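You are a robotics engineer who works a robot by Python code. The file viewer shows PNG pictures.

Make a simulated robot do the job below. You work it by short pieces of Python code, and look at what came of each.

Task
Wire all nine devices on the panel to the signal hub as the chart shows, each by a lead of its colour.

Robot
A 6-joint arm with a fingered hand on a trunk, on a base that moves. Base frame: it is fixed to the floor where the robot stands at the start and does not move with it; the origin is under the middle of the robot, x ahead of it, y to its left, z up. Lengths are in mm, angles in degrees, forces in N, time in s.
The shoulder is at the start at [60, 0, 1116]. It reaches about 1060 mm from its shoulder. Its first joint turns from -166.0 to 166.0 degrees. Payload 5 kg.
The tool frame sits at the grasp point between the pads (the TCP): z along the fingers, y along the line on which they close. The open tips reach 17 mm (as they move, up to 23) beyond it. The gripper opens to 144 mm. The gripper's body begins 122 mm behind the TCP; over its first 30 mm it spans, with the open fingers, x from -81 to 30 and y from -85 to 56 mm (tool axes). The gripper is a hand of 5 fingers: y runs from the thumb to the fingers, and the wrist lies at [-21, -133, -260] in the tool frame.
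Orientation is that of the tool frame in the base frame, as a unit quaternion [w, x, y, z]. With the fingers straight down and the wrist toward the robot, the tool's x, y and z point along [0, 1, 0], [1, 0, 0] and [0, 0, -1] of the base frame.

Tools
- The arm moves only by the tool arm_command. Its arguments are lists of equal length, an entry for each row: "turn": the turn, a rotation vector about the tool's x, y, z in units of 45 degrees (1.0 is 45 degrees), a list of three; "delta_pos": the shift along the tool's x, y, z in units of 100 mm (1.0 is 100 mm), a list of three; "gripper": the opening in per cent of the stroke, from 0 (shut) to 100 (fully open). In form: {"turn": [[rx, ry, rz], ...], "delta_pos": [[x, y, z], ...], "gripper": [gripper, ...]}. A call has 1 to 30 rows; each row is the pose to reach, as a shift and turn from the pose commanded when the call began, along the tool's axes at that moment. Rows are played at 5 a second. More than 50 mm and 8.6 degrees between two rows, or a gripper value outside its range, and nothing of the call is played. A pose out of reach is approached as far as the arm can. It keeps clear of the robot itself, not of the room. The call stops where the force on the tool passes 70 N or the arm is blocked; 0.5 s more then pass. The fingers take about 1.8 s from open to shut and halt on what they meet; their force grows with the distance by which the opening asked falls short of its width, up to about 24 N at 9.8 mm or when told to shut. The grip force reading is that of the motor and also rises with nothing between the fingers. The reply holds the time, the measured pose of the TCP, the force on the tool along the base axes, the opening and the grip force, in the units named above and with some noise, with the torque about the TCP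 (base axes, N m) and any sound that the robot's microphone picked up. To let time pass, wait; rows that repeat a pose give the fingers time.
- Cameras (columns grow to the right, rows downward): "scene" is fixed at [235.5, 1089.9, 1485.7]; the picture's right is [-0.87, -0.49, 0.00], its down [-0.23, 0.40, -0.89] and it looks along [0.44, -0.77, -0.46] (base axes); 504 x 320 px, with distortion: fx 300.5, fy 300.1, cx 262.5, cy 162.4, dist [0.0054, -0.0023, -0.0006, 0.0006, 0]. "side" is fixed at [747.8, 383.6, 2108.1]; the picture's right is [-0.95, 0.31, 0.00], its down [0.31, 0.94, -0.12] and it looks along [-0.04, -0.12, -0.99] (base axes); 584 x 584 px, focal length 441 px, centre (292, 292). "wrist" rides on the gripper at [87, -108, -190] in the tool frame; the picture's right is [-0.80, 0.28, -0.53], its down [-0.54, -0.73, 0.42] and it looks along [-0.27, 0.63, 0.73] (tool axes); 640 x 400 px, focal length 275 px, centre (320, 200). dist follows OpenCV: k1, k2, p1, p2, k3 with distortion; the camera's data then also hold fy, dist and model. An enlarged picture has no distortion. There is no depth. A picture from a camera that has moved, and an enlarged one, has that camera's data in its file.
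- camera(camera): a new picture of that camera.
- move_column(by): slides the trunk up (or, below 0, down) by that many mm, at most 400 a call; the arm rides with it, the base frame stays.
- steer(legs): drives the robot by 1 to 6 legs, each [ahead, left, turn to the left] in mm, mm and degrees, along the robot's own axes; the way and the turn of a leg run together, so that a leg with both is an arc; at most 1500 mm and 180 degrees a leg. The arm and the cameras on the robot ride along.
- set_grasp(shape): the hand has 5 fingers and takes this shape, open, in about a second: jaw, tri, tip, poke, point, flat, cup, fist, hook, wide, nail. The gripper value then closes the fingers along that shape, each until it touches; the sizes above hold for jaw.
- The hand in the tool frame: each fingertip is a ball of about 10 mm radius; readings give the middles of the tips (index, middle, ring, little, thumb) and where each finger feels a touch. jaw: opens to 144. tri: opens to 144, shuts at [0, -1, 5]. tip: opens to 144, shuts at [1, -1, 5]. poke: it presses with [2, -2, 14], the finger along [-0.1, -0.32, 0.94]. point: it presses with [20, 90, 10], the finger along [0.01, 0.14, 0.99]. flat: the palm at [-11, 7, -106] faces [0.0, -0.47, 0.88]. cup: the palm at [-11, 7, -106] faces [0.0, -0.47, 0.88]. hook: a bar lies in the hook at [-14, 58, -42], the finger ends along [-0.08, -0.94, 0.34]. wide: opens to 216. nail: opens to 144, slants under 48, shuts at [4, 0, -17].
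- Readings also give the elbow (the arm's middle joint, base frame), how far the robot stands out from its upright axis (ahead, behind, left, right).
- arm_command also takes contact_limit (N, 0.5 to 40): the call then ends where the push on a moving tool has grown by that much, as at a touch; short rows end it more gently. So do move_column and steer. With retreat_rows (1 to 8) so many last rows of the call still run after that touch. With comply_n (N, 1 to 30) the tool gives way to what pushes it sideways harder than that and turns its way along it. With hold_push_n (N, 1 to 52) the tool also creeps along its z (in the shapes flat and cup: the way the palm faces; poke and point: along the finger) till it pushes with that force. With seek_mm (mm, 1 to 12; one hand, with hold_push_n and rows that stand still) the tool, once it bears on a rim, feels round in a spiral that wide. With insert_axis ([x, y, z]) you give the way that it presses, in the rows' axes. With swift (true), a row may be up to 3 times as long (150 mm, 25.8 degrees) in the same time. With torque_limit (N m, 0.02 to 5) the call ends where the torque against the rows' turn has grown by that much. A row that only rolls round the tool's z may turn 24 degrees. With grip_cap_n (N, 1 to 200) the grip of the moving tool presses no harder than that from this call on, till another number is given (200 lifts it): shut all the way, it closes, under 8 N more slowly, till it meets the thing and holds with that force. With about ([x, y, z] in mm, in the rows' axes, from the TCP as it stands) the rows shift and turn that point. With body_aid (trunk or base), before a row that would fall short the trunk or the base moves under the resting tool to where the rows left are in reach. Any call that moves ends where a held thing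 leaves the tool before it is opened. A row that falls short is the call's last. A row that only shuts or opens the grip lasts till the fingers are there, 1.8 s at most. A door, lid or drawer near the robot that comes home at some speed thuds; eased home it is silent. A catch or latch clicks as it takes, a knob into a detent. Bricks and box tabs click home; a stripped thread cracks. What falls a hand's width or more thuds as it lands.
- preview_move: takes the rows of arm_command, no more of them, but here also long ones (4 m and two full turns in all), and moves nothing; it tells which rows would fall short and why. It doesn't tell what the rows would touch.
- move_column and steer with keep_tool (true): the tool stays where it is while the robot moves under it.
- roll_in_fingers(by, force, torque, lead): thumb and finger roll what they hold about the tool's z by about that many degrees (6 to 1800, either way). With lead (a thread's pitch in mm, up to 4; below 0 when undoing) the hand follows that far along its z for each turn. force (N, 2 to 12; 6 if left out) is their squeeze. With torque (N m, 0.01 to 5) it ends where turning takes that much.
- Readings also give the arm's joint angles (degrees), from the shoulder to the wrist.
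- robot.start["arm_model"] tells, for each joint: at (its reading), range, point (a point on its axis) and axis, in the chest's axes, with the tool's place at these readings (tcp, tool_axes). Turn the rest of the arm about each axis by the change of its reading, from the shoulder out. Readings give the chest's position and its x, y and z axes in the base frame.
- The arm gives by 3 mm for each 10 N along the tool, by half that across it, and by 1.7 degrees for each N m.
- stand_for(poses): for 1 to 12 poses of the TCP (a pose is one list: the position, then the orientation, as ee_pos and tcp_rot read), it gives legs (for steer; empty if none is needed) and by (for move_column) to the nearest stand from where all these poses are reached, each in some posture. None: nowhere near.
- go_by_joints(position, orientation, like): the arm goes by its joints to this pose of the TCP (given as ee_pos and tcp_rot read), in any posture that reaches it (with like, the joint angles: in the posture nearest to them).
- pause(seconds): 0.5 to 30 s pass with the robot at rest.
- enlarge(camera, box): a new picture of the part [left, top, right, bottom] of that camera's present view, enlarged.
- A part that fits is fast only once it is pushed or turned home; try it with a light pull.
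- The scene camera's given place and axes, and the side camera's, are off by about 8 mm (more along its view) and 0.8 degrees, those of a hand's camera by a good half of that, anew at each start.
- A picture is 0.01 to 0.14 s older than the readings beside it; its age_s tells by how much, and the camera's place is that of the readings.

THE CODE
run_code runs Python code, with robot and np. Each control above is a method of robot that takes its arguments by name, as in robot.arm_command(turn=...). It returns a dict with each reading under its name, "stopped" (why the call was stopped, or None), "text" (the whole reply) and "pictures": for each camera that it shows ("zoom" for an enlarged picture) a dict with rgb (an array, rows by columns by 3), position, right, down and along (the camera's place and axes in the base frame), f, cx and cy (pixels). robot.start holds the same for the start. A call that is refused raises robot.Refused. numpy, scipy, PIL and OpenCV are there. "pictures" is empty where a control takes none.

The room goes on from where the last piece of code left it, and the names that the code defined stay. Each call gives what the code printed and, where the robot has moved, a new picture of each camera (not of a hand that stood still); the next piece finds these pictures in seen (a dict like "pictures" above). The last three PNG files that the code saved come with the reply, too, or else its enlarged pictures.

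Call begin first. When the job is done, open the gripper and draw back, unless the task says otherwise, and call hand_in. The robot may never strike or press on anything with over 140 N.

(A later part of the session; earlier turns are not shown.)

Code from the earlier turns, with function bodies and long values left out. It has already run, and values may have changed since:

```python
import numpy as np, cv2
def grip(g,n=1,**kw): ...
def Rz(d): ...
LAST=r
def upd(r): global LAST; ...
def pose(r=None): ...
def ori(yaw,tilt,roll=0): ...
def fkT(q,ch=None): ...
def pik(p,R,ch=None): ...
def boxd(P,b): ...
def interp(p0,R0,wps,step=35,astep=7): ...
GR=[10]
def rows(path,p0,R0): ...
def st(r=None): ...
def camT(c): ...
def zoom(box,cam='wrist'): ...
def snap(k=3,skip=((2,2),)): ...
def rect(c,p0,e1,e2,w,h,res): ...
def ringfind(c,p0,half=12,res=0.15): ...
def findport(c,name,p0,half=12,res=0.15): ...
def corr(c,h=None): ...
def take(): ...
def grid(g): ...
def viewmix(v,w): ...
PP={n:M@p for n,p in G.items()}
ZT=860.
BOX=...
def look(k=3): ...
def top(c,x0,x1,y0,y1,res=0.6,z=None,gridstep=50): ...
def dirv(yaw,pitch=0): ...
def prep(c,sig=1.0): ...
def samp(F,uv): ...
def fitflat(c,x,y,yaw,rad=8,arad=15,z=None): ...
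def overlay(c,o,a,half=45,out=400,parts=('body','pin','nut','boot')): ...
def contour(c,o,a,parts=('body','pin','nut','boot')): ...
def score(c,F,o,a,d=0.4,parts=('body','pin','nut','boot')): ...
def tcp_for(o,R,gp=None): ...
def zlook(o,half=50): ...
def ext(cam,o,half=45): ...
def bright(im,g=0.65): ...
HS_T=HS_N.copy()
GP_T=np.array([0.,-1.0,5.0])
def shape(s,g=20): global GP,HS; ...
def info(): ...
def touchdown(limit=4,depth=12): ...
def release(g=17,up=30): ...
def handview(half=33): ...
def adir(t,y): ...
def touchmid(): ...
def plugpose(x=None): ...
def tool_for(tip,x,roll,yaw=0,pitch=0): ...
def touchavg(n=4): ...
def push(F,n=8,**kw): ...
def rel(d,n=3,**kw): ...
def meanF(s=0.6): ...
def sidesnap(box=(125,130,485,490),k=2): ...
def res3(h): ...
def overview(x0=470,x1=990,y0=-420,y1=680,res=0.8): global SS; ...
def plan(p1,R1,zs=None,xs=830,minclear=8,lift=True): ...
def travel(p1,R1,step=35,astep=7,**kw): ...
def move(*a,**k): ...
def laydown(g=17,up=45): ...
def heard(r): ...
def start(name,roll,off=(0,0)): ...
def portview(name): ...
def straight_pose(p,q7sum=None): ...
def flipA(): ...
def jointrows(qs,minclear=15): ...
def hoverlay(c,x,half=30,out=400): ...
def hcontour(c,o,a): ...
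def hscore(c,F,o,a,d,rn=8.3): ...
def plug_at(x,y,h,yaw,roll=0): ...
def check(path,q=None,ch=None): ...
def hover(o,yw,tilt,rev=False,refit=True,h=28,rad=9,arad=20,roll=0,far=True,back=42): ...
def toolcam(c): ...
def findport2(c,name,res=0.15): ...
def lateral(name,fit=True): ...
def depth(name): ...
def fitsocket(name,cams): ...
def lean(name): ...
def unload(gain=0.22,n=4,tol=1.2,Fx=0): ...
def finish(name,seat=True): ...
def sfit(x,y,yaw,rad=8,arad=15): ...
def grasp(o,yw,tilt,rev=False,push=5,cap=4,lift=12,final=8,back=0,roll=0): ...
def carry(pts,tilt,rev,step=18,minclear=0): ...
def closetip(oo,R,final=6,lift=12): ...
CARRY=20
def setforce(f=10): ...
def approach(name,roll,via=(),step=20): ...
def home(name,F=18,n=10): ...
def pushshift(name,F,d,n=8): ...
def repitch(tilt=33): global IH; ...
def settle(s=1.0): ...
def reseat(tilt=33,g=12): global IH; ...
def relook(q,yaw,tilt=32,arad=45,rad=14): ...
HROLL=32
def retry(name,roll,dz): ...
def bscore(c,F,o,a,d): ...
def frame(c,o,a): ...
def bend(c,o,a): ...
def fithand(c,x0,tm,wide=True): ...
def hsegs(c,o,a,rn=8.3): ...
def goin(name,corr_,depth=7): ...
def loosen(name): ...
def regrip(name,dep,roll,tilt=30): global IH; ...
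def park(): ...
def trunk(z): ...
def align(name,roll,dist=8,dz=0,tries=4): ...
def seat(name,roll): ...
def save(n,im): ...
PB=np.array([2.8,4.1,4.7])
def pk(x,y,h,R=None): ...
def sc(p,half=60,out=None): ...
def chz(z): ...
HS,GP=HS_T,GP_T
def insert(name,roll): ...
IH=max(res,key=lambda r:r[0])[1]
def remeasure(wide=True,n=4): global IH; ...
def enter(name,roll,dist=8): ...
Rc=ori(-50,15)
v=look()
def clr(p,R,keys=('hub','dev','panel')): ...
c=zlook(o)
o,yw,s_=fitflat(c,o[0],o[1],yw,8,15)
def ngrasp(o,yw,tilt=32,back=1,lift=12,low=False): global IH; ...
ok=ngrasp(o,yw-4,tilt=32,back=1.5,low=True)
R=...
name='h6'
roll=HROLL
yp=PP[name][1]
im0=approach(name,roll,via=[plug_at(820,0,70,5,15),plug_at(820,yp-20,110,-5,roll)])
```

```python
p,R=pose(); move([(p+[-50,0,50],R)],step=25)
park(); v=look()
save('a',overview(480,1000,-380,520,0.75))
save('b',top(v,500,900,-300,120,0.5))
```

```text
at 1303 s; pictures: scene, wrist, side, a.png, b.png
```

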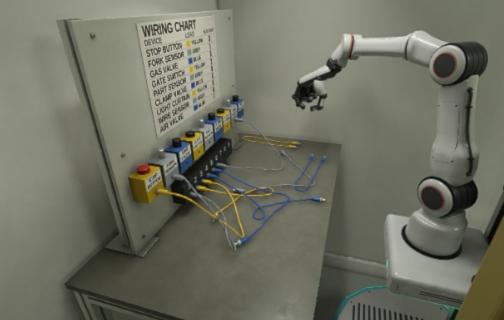

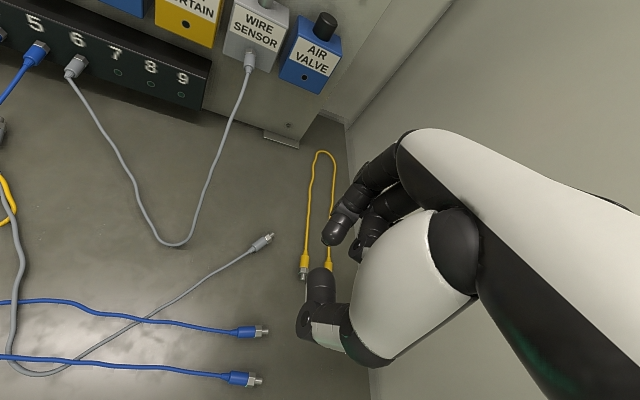

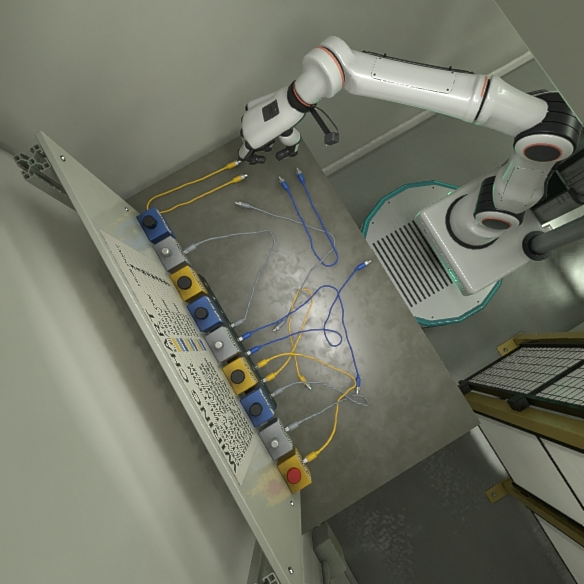

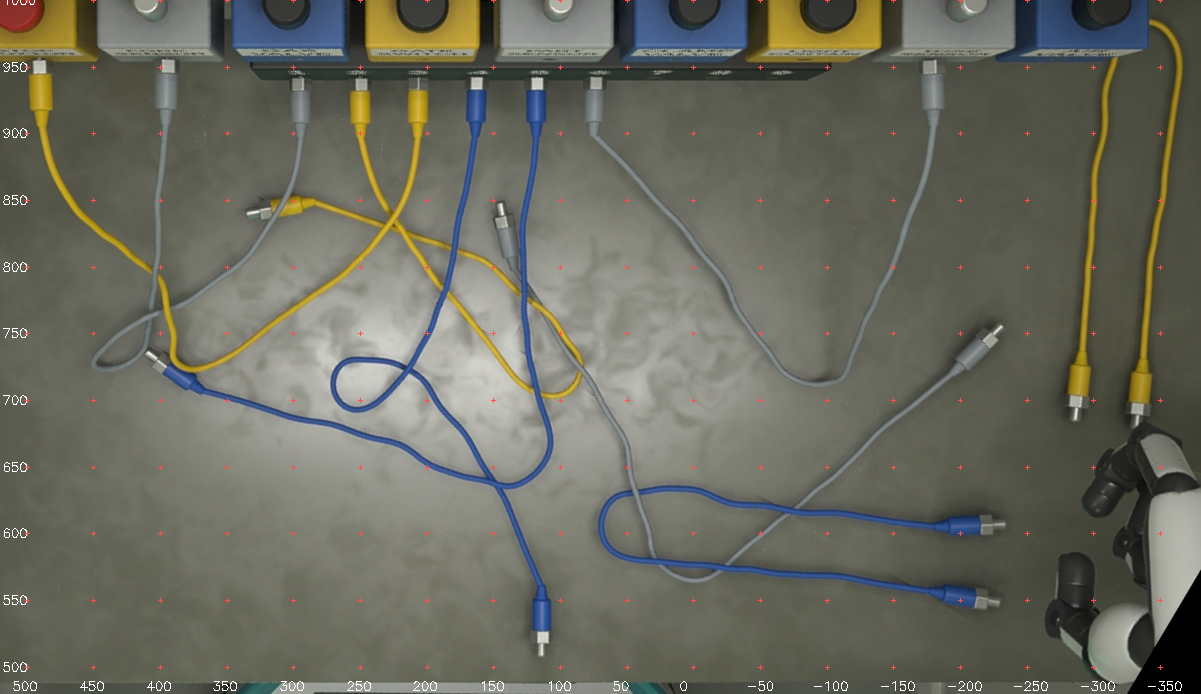

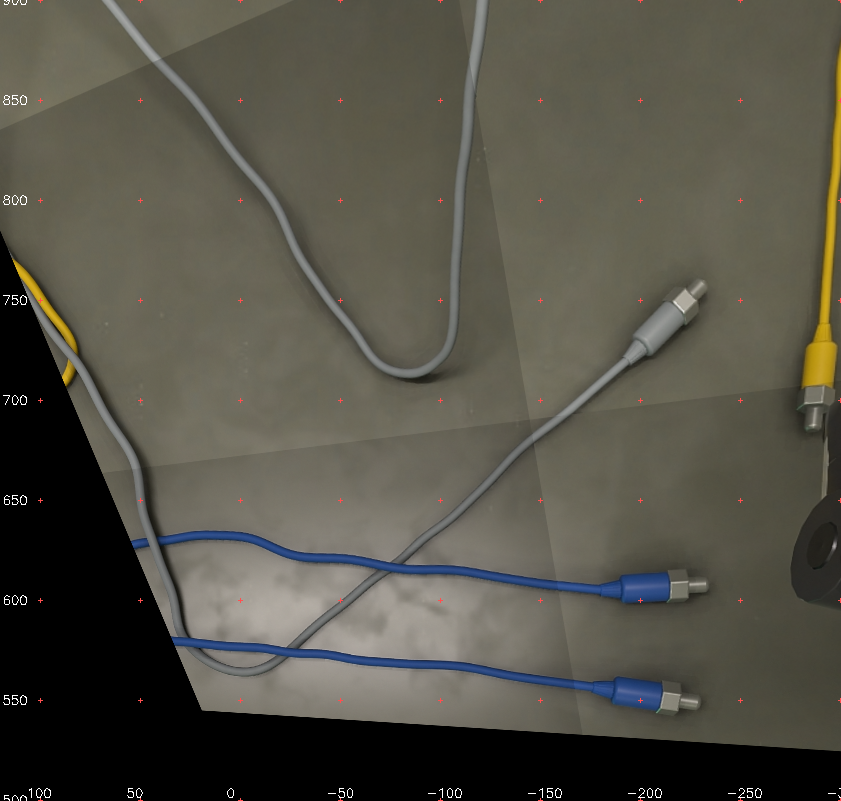

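```python
travel([620,270,1000],ori(70,15)); v=look()
save('a',np.hstack([top(SS,640,820,300,480,0.4),top(v,640,820,300,480,0.4)])); save('b',sc([720,385,880],60)); print(v['position'])
```

```text
[ 535.28  346.43 1207.89]
at 1309 s; pictures: scene, wrist, side, a.png, b.png
```

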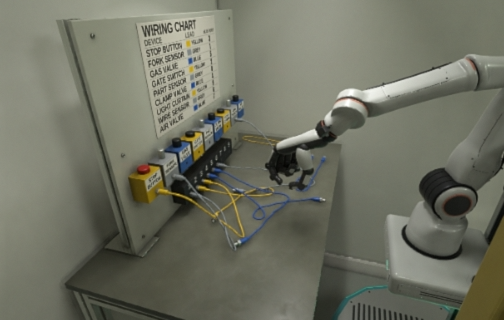

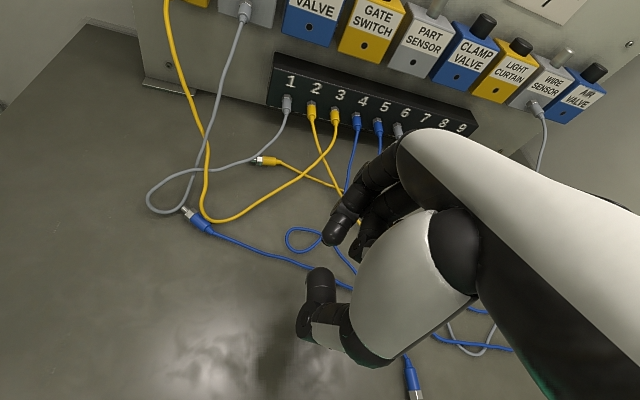

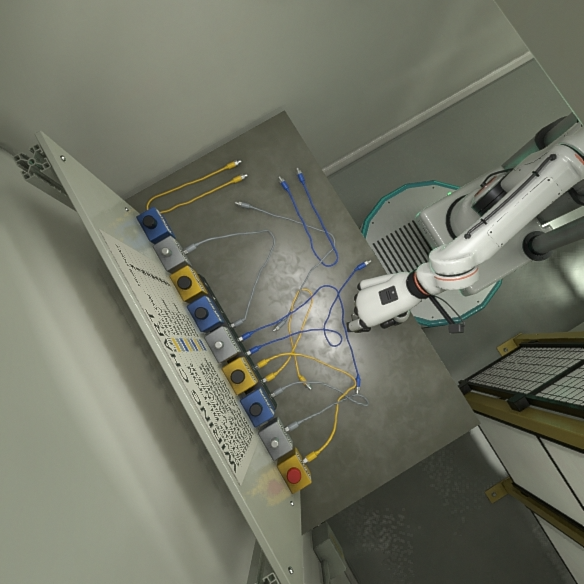

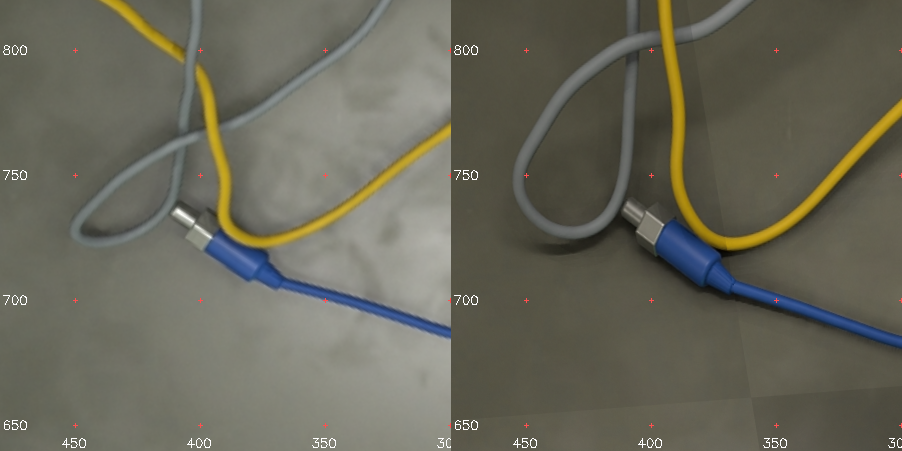

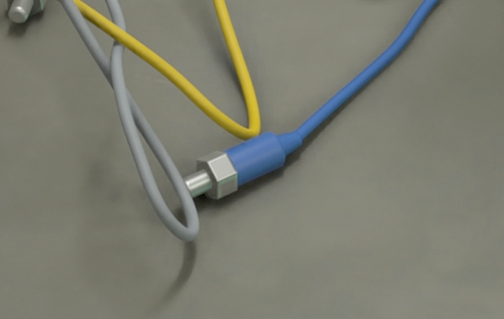

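```python
Rk=ori(100,0)
def poke_at(x,y,R=None):
    global HS,GP,Rk
    if R is not None: Rk=R
    travel(pk(x,y,110)[0],Rk,xs=900)
    upd(robot.set_grasp(shape='poke')); HS,GP=HS_T,GP_T
    move([pk(x,y,30)],step=20,minclear=-20); settle(0.5)
    move([pk(x,y,9)],step=2,force=True,contact_limit=2.5); settle(0.5)
    p,R=pose(); b=p+R@PB; print('ball',b,round(b[2]-ZT,1))
def sweep(pts,h=10.8,lim=8,step=4):
    r=move([pk(x,y,h) for x,y in pts],step=step,astep=2,force=True,contact_limit=lim); settle(0.5)
    p,R=pose(); b=p+R@PB; print('ball',b.round(1),'F',meanF().round(1),'stopped' if r['stopped'] else '')
poke_at(715,328)
ims=[]
for P in ((675,330),(635,332),(595,334)):
    sweep([P]); ims.append(sc([660,330,870],110))
save('a',np.vstack(ims))
```

```text
ball [716.34 328.85 872.61] 12.6
ball [673.5 329.  868.4] F [ 0.8 -0.3  3.9] 
ball [636.5 333.3 871.6] F [-0.2 -0.9  3.3] 
ball [592.8 332.4 871.9] F [ 1.6 -0.9  3.5]
at 1329 s; pictures: scene, wrist, side, a.png
```

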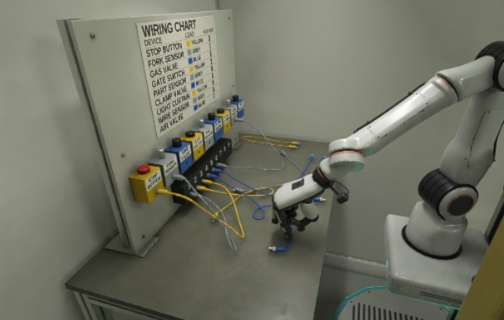

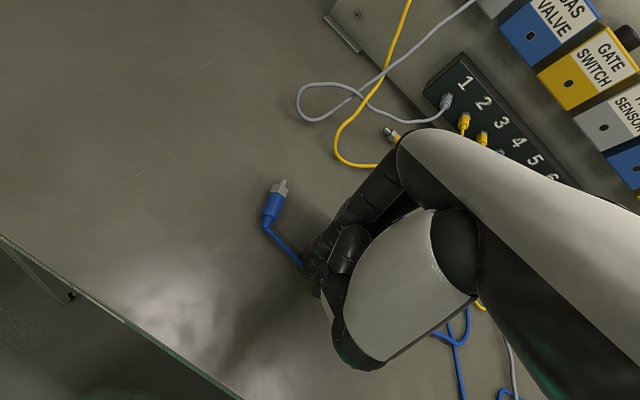

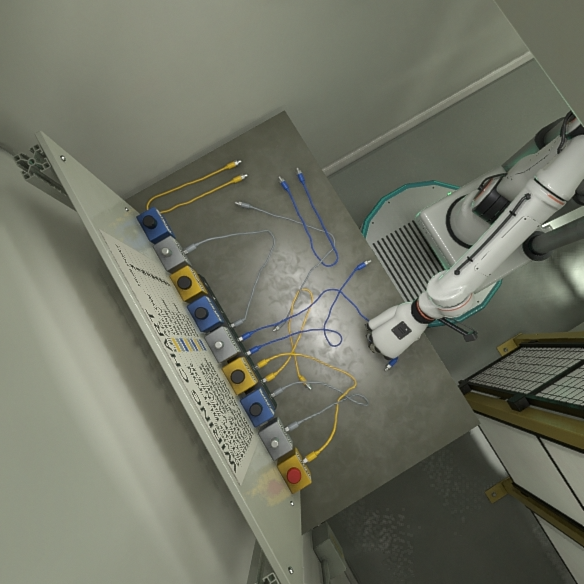

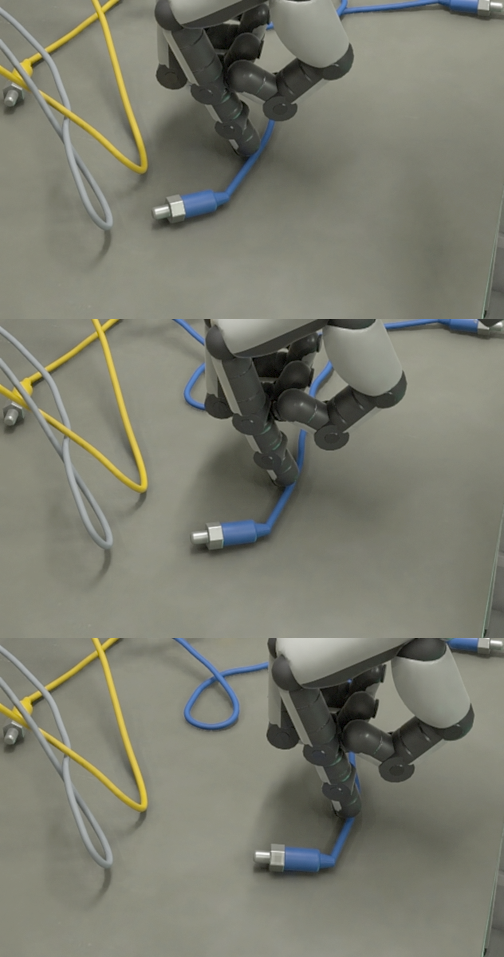

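```python
def unpoke(d=(6,0)):
    p,R=pose(); move([(p+[d[0],d[1],6],R),(p+[d[0],d[1],100],R)],step=20,force=True); shape('nail',15)
unpoke()
travel([620,270,1000],ori(70,15)); v=look()
save('a',top(v,520,780,260,500,0.5))
```

```text
at 1338 s; pictures: scene, wrist, side, a.png
```

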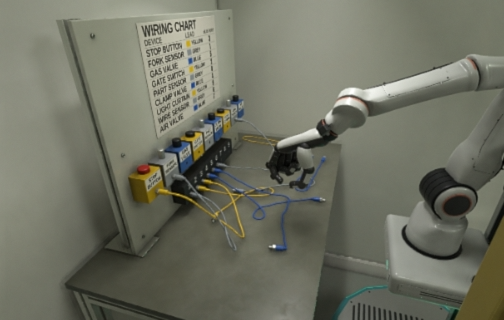

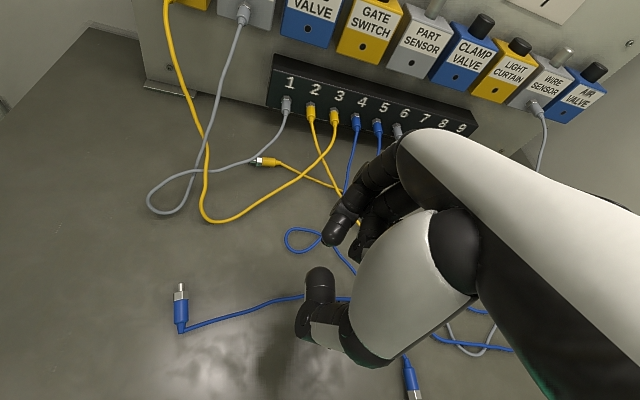

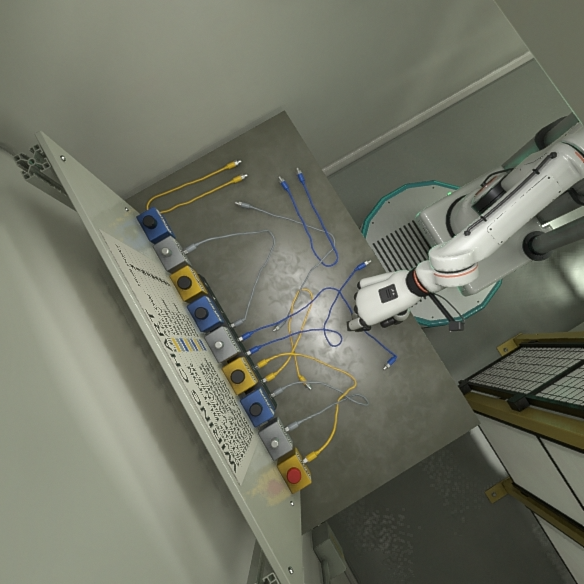

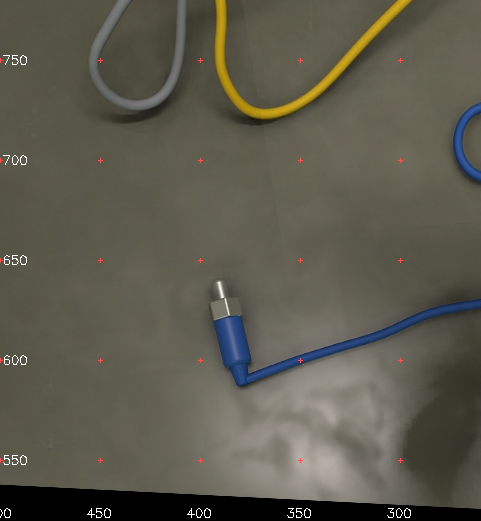

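```python
o,yw,_=fitflat(v,609,384,12,6,15); print(o,yw)
R=ori(yw,31); print(pik(tcp_for(o,R),R),pik(tcp_for(o-dirv(yw)*42+[0,0,55],R),R))
o,yw,im=hover(o,yw,31,back=35)
save('b',im); st()
ok=ngrasp(o,yw,tilt=31,back=0.5); print(ok)
if ok:
    print(setforce()); save('a',remeasure(n=3))
```

```text
[608.73 383.72 867.5 ] 13.47097394104848
[([-50, 11, 127, -76, 71, 155], 17), ([-50, 11, 127, 143, -71, 14], 20)] [([-54, 0, 130, -75, 79, 147], 17), ([-54, 0, 130, 150, -79, 12], 14)]
fit [608.85 384.16 867.5 ] 11.4 1.01
t 1343.6 p [580.  376.8 879.6] F [ 0.6 -0.4  1.1] w 21.7 gf 0.1 q [-53, 4, 0, 131, -75, 76, 151]
pinch centre [607.85 385.09 872.96] err [-0.3   1.11] [None, None, None, None, [-4.6, -24.9, -7.2]]
  w 6.7 gf 9.4 touch [[2.3, 6.5, -14.2], None, None, None, [2.8, -7.5, -13.8]] meanF [-0.3 -0.  -0.1] snd []
True
9.4
  bend -1.6 +- 0.7 k 0.6 in hand [  1.67  -1.4  -12.75  27.6   -3.85] 0.96 touch [  2.85  -0.85 -14.2 ] 14.1 w 6.7 9.0
at 1357 s; pictures: scene, wrist, side, b.png, a.png
```

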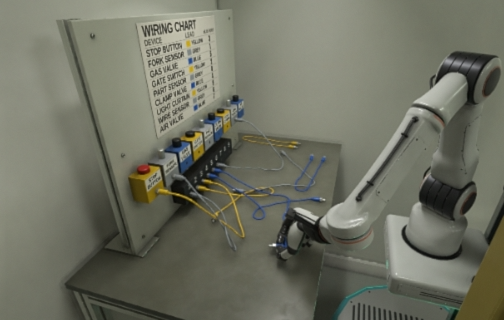

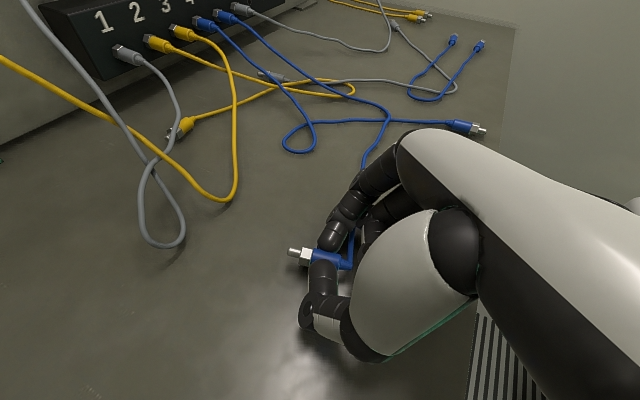

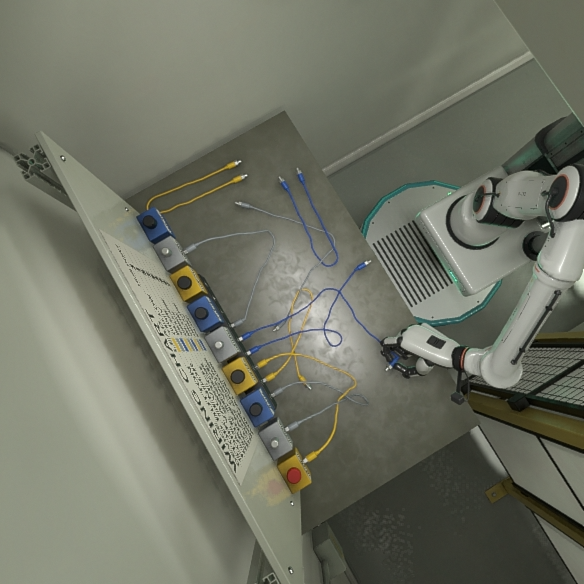

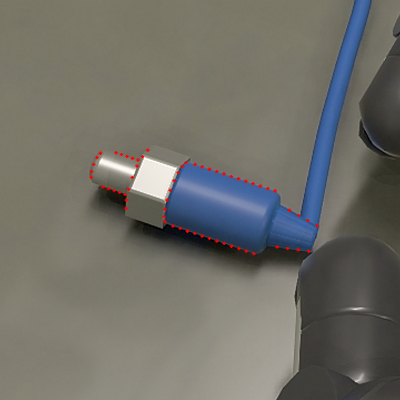

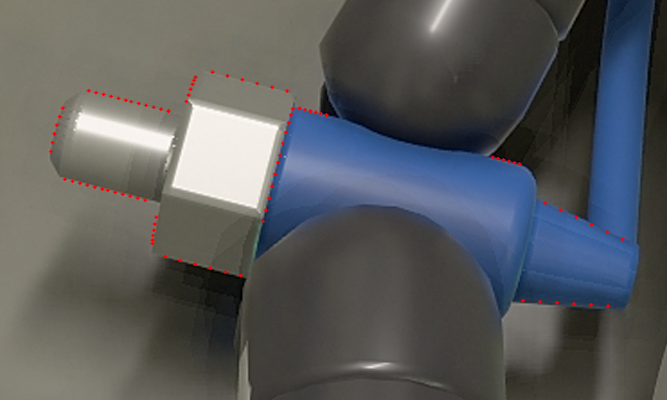

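```python
name='d3'; roll=15; yp=PP[name][1]
p,R=pose()
im0=approach(name,roll,via=[(p+[0,0,45],R),plug_at(660,350,130,10,5),plug_at(730,300,210,5,15),plug_at(800,yp-4,210,0,15)]); save('a',im0)
print(insert(name,roll))
```

```text
bend -1.1 +- 0.7 k 0.62 in hand [  2.04  -2.01 -12.71  25.91  -1.96] 1.05 touch [  3.5  -1.4 -14.3] 13.4 w 6.2 9.2
  bend -1.0 +- 0.7 k 0.64 in hand [  2.05  -1.96 -12.56  25.72  -1.99] 1.03 touch [  3.65  -1.45 -14.2 ] 12.9 w 6.2 9.5
 lateral 1.57 along [ 0.    0.98 -0.22] score 0.62 port seen [0.   0.01 1.18] tip [-7.84  1.19 -0.73] dir [ 1.  0. -0.]
after [ 5.35 -1.23 -0.33] F [-0.95 -0.05  0.18] stopped []
 deepen [ 6.4  -0.22  0.02] [-6.68  0.41 -0.3 ] []
 deepen [ 9.6  -0.2   0.12] [-11.34   0.66   0.9 ] []
entered True
  w 5.8 gf 16.4 touch [[2.6, 6.0, -14.6], None, None, None, [3.8, -7.7, -11.6]] meanF [-9.8  0.3  0.2] snd []
 push [13.88  0.39  1.79] [-23.54  -1.97  -1.  ] ['heard: snap'] None
  w 5.7 gf 23.9 touch [[5.2, 6.3, -10.2], None, None, None, [3.5, -7.3, -12.2]] meanF [-22.   -0.6  -1.6] snd ['heard: snap']
snap True
 pull [5.77 0.07 0.92] moved -3.5 FAST
True
at 1385 s; pictures: scene, wrist, side, a.png, b.png, c.png
```

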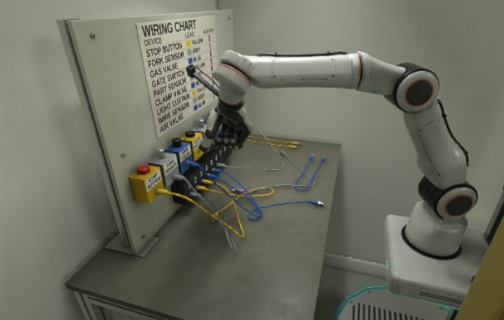

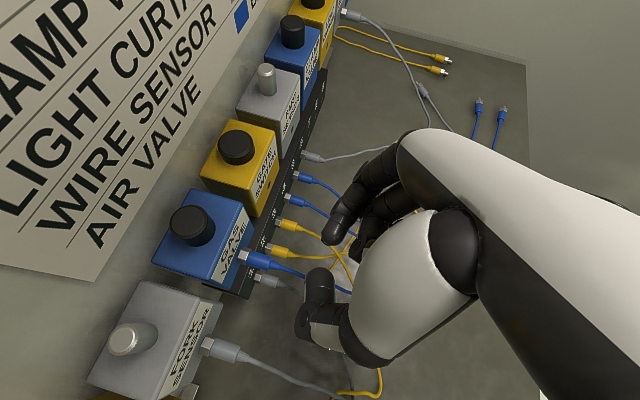

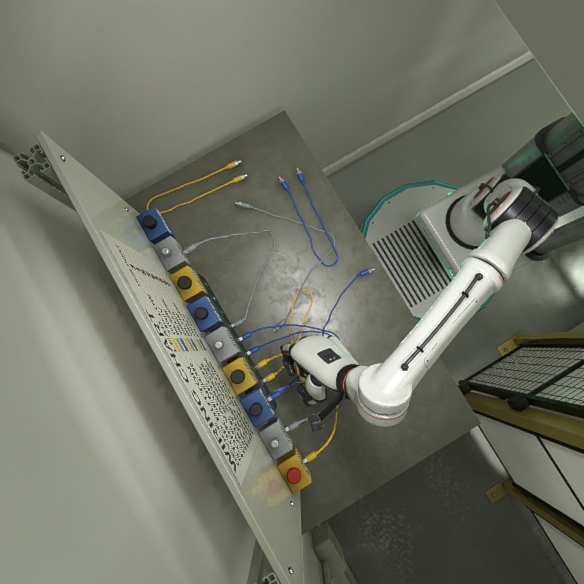

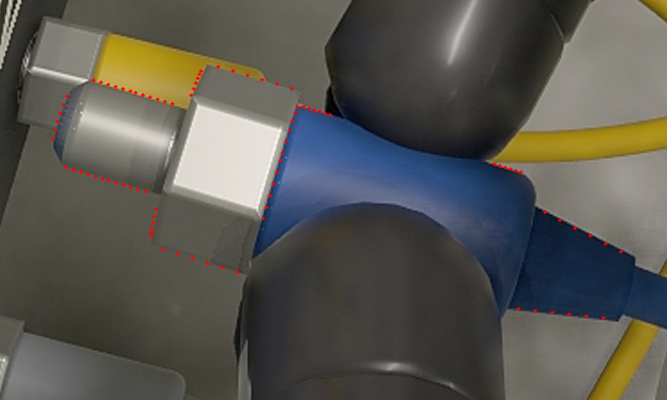

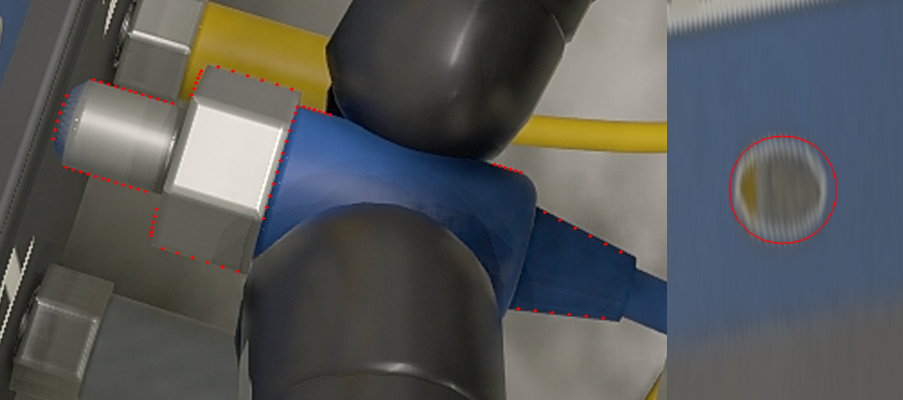

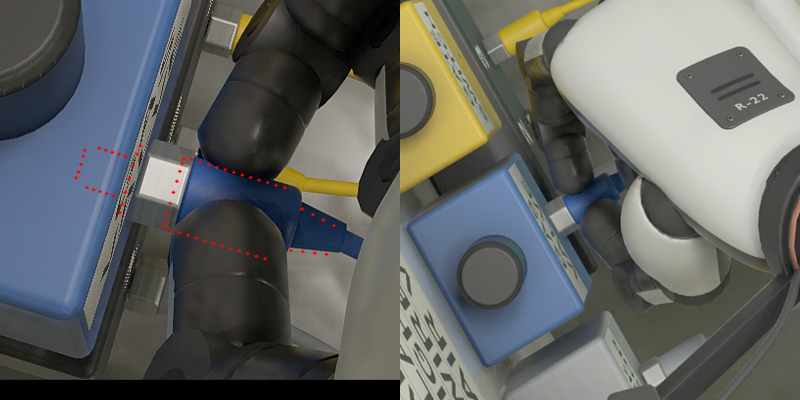

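```python
p,R=pose(); move([(p+[-70,0,20],R)],step=25)
travel([680,-30,1060],ori(75,10)); v=look()
save('a',top(v,500,920,-60,360,0.45)); save('b',sc([760,180,880],130))
park(); save('c',overview(480,1000,-380,520,0.75))
```

```text
at 1394 s; pictures: scene, wrist, side, a.png, b.png, c.png
```

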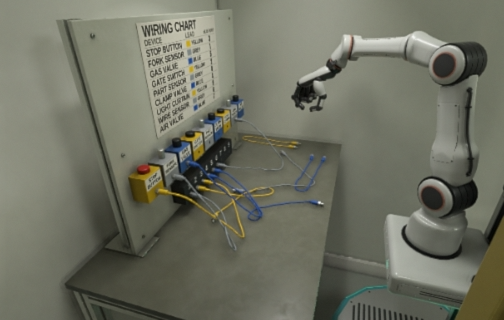

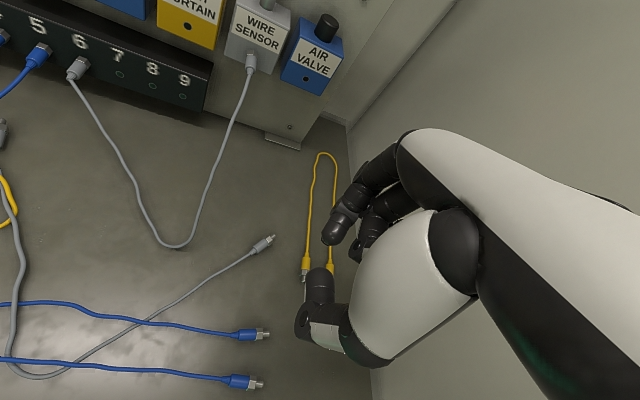

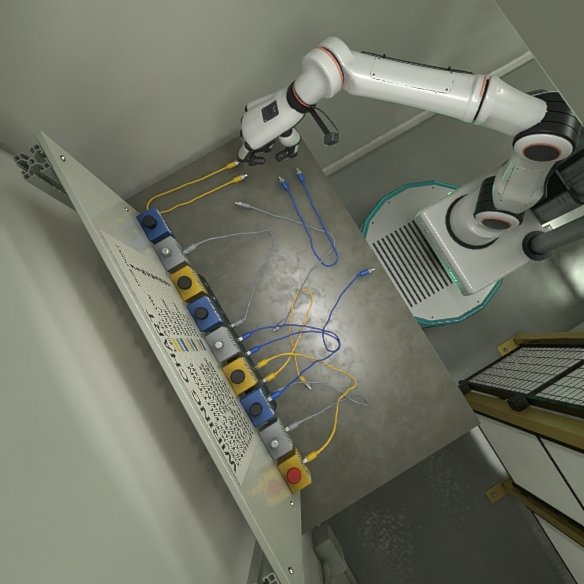

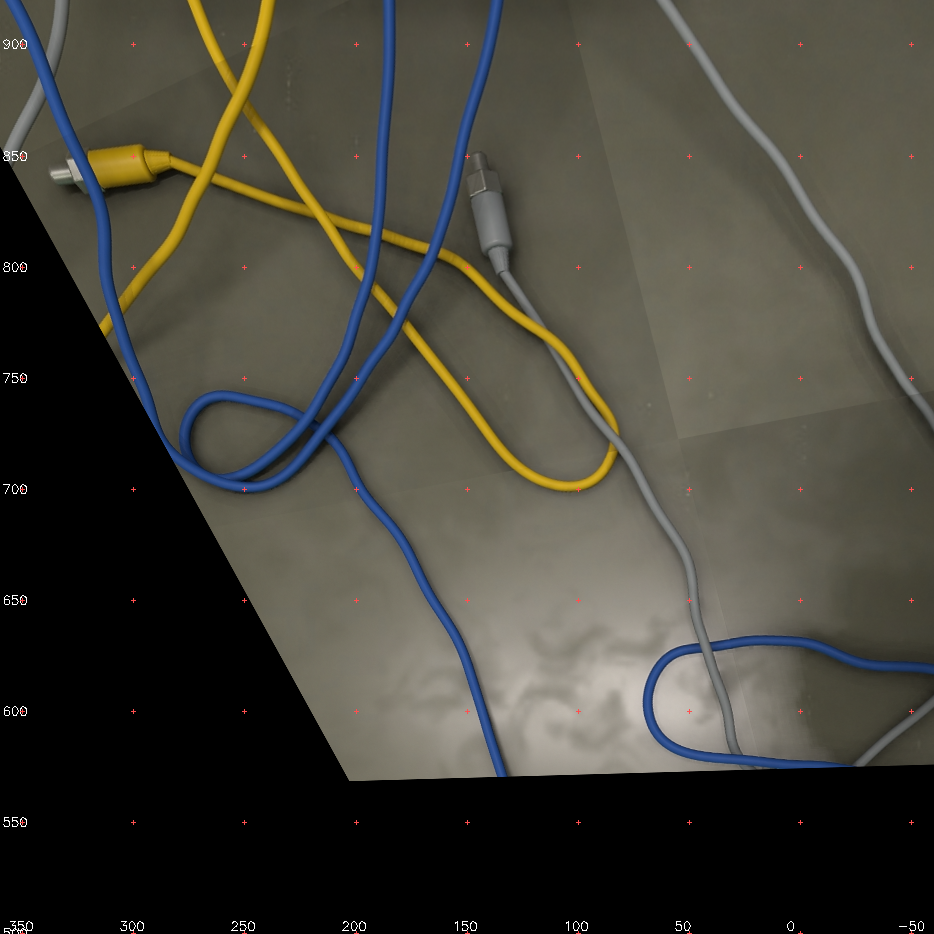

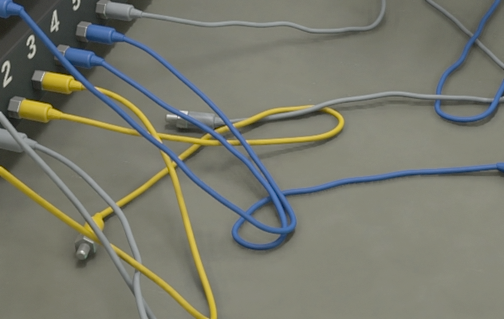

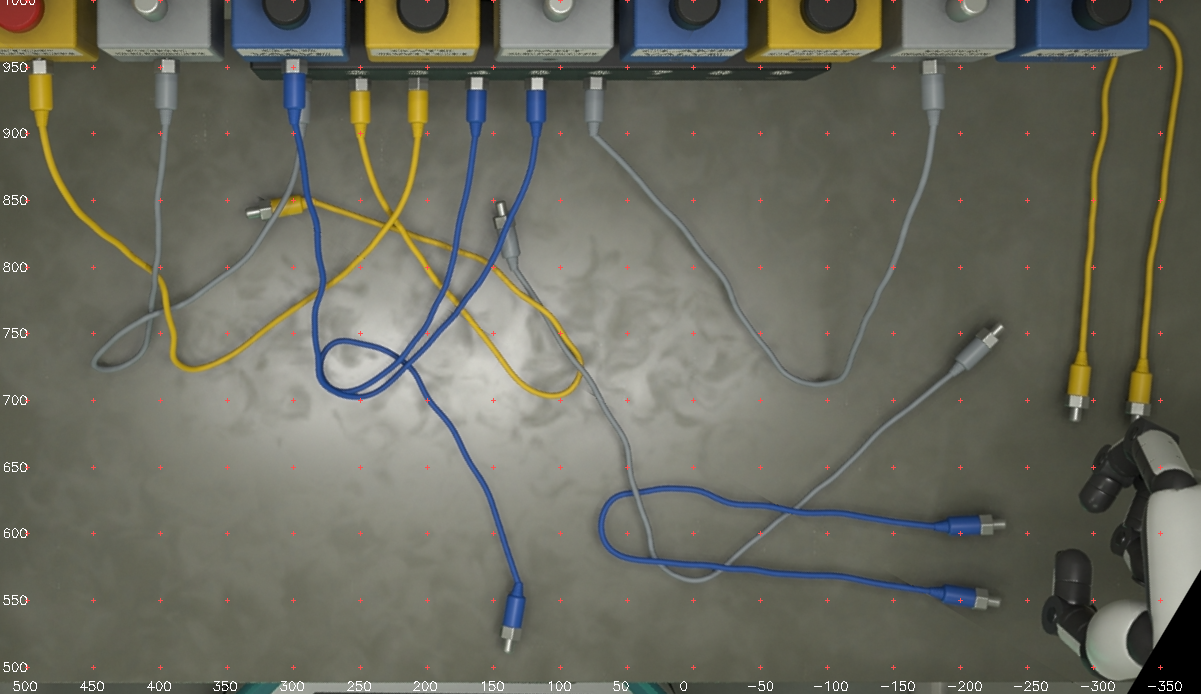

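```python
poke_at(724,108,ori(95,0))
ims=[]
for P in ((680,106),(640,108),(600,112)):
    sweep([P]); ims.append(sc([740,170,880],140))
save('a',np.vstack(ims))
```

```text
ball [724.13 108.15 871.7 ] 11.7
ball [688.1 107.9 872.6] F [-0.1  0.3  0.9] stopped
ball [674.1 108.1 875.4] F [1.6 1.2 1. ] stopped
ball [598.9 111.9 869.5] F [-0.4  0.3  5.4]
at 1417 s; pictures: scene, wrist, side, a.png
```

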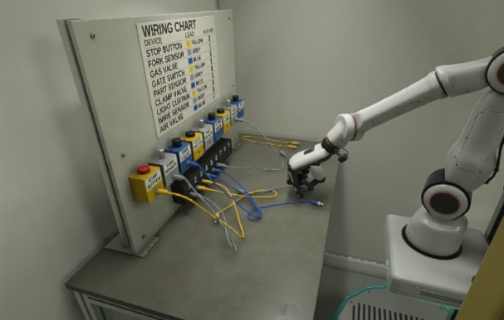

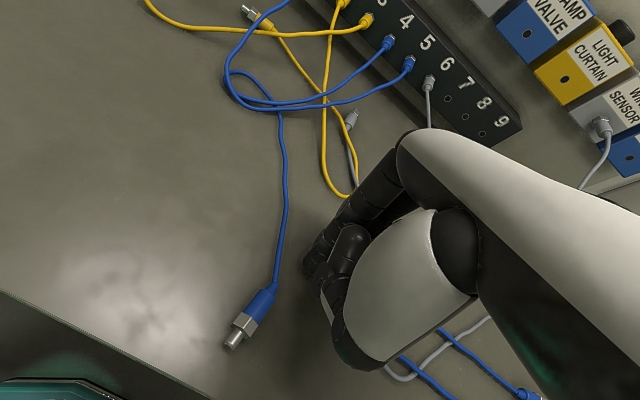

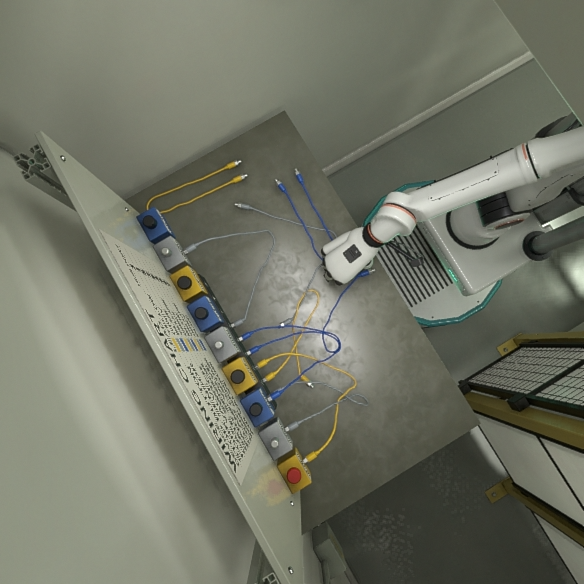

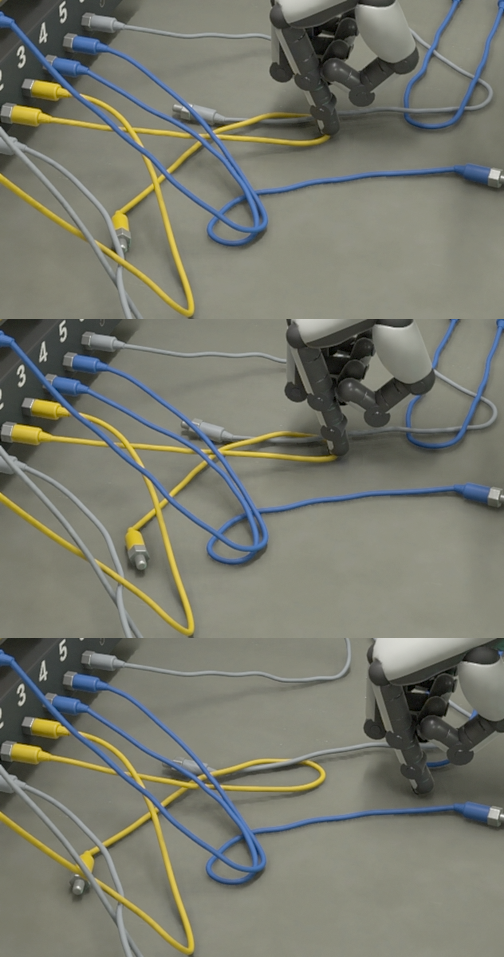

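```python
p,R=pose(); move([(p+[0,0,100],R)],step=20,force=True); shape('tip',20)
travel([700,0,1010],ori(75,10)); v=look()
save('a',top(v,620,900,20,340,0.35)); save('b',sc([770,140,875],70))
```

```text
at 1426 s; pictures: scene, wrist, side, a.png, b.png
```

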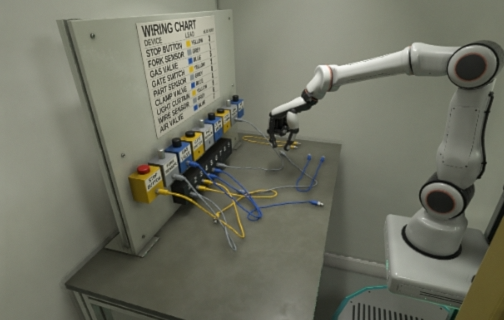

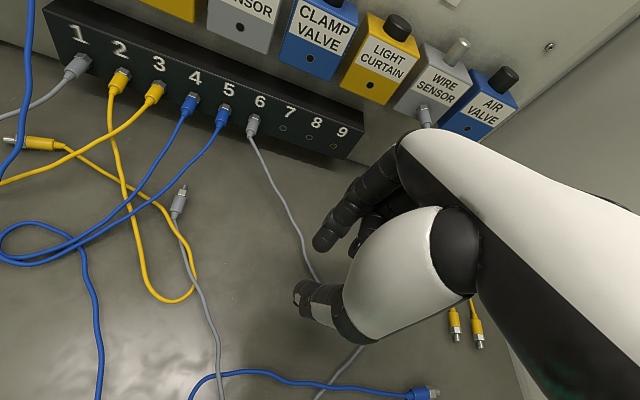

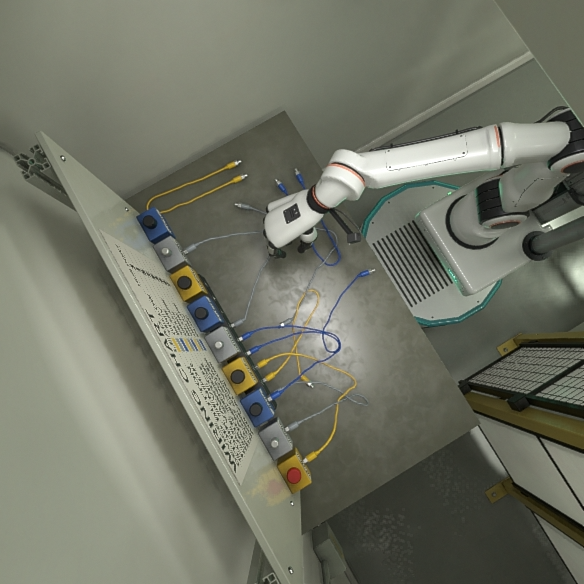

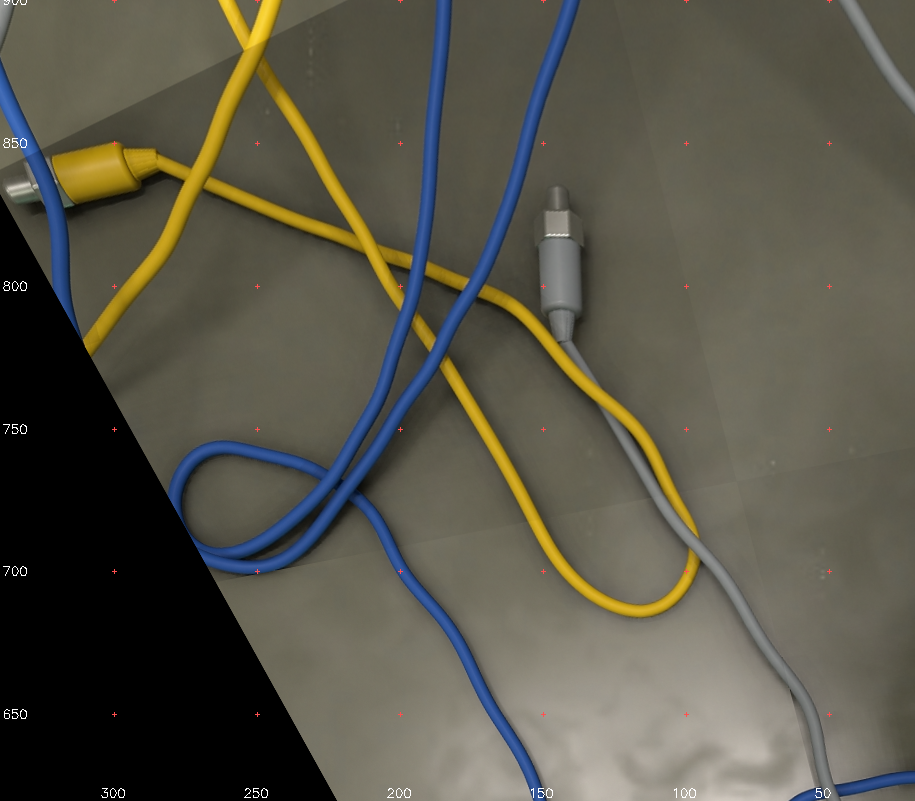

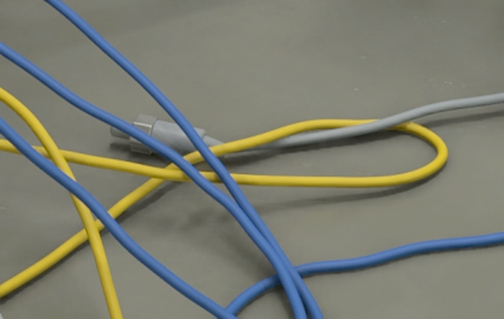

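```python
def cpinch(x,y,yaw,tilt=8,g=13,cap=10,far=True):
    global Rc
    Rc=ori(yaw,tilt); GR[0]=g
    if far: travel(tcp_for([x,y,ZT+70],Rc),Rc,xs=860)
    move([(tcp_for([x,y,ZT+26],Rc),Rc)],step=12,minclear=-5); settle(0.5)
    move([(tcp_for([x,y,ZT+6],Rc),Rc)],step=1.5,force=True,contact_limit=3); settle(0.5)
    p,Rm=pose(); print('pinch centre',(p+Rm@GP).round(1),LAST.get('touch'))
    i0=bright(handview(45)['rgb'])
    GR[0]=0; upd(grip(0,4,grip_cap_n=cap,hold_push_n=3,insert_axis=(Rm.T@[0,0,-1]).tolist())); info()
    p,Rm=pose(); move([(p+[0,0,14],Rc)],step=4,force=True); settle(0.6); info()
    return np.vstack([i0,bright(handview(45)['rgb'])])
def cto(x,y,h,yaw=None,tilt=8,step=8,lim=5):
    global Rc
    if yaw is not None: Rc=ori(yaw,tilt)
    r=move([(tcp_for([x,y,ZT+h],Rc),Rc)],step=step,astep=4,minclear=-5,contact_limit=lim); settle(0.5); info()
im=cpinch(685,79,32); save('a',im); save('b',sc([700,90,875],60))
```

```text
pinch centre [685.9  79.6 873.4] None
  w 0.2 gf 10.0 touch [None, None, None, None, [-9.5, -15.0, 16.2]] meanF [ 0.2 -0.3  3.1] snd []
  w 0.2 gf 4.9 touch None meanF [-0.   0.2 -0.3] snd []
at 1439 s; pictures: scene, wrist, side, a.png, b.png
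```

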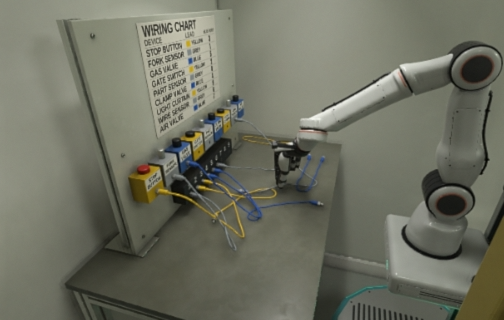

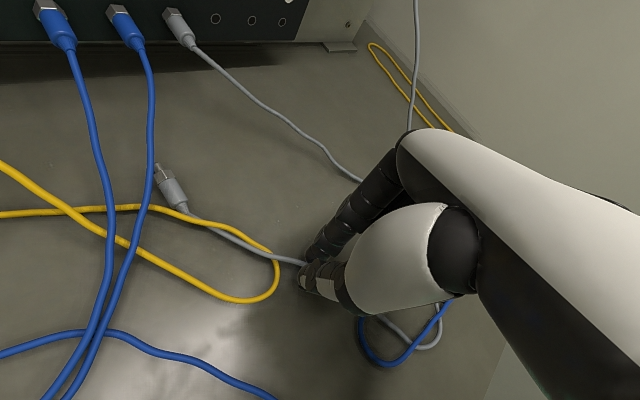

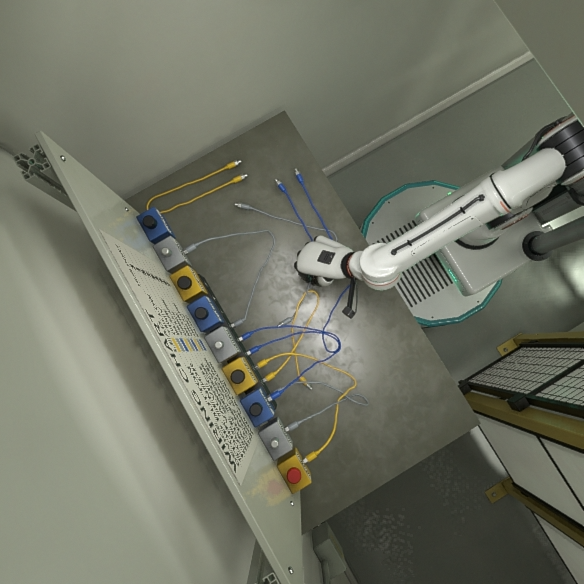

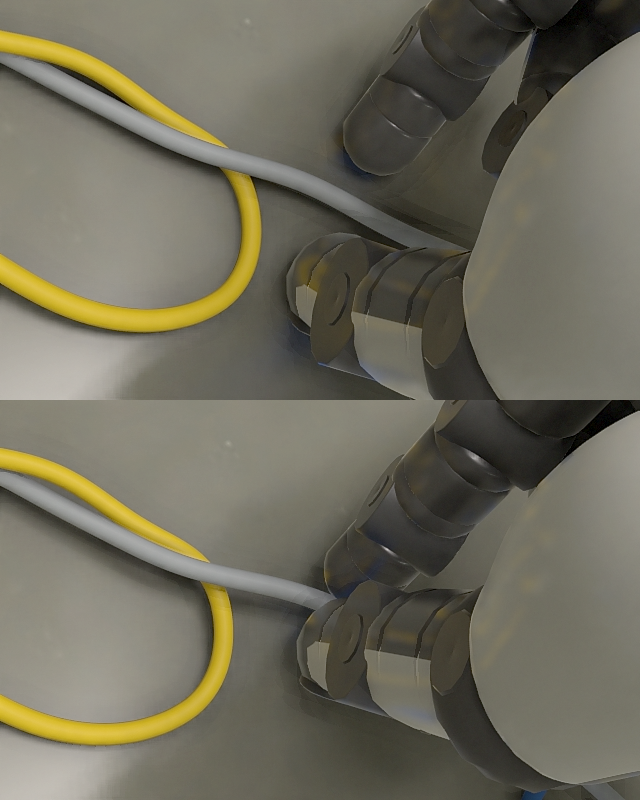

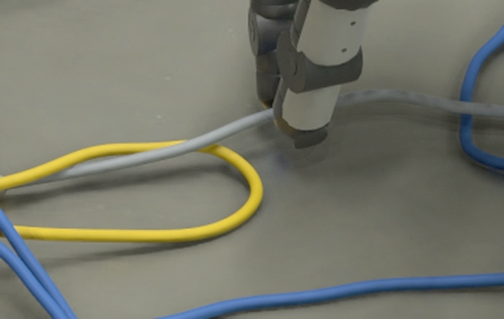

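```python
ims=[]
for P in ((660,55,32,35),(645,10,38,45),(650,-45,30,60)):
    cto(*P); ims.append(sc([720,60,875],100))
save('a',np.vstack(ims))
```

```text
w 0.2 gf 4.2 touch None meanF [ 0.4 -0.  -0.5] snd []
  w 0.2 gf 4.8 touch None meanF [ 0.1 -0.   0.1] snd []
  w 0.2 gf 4.3 touch None meanF [ 0.3 -0.1 -0.1] snd []
at 1448 s; pictures: scene, wrist, side, a.png
```

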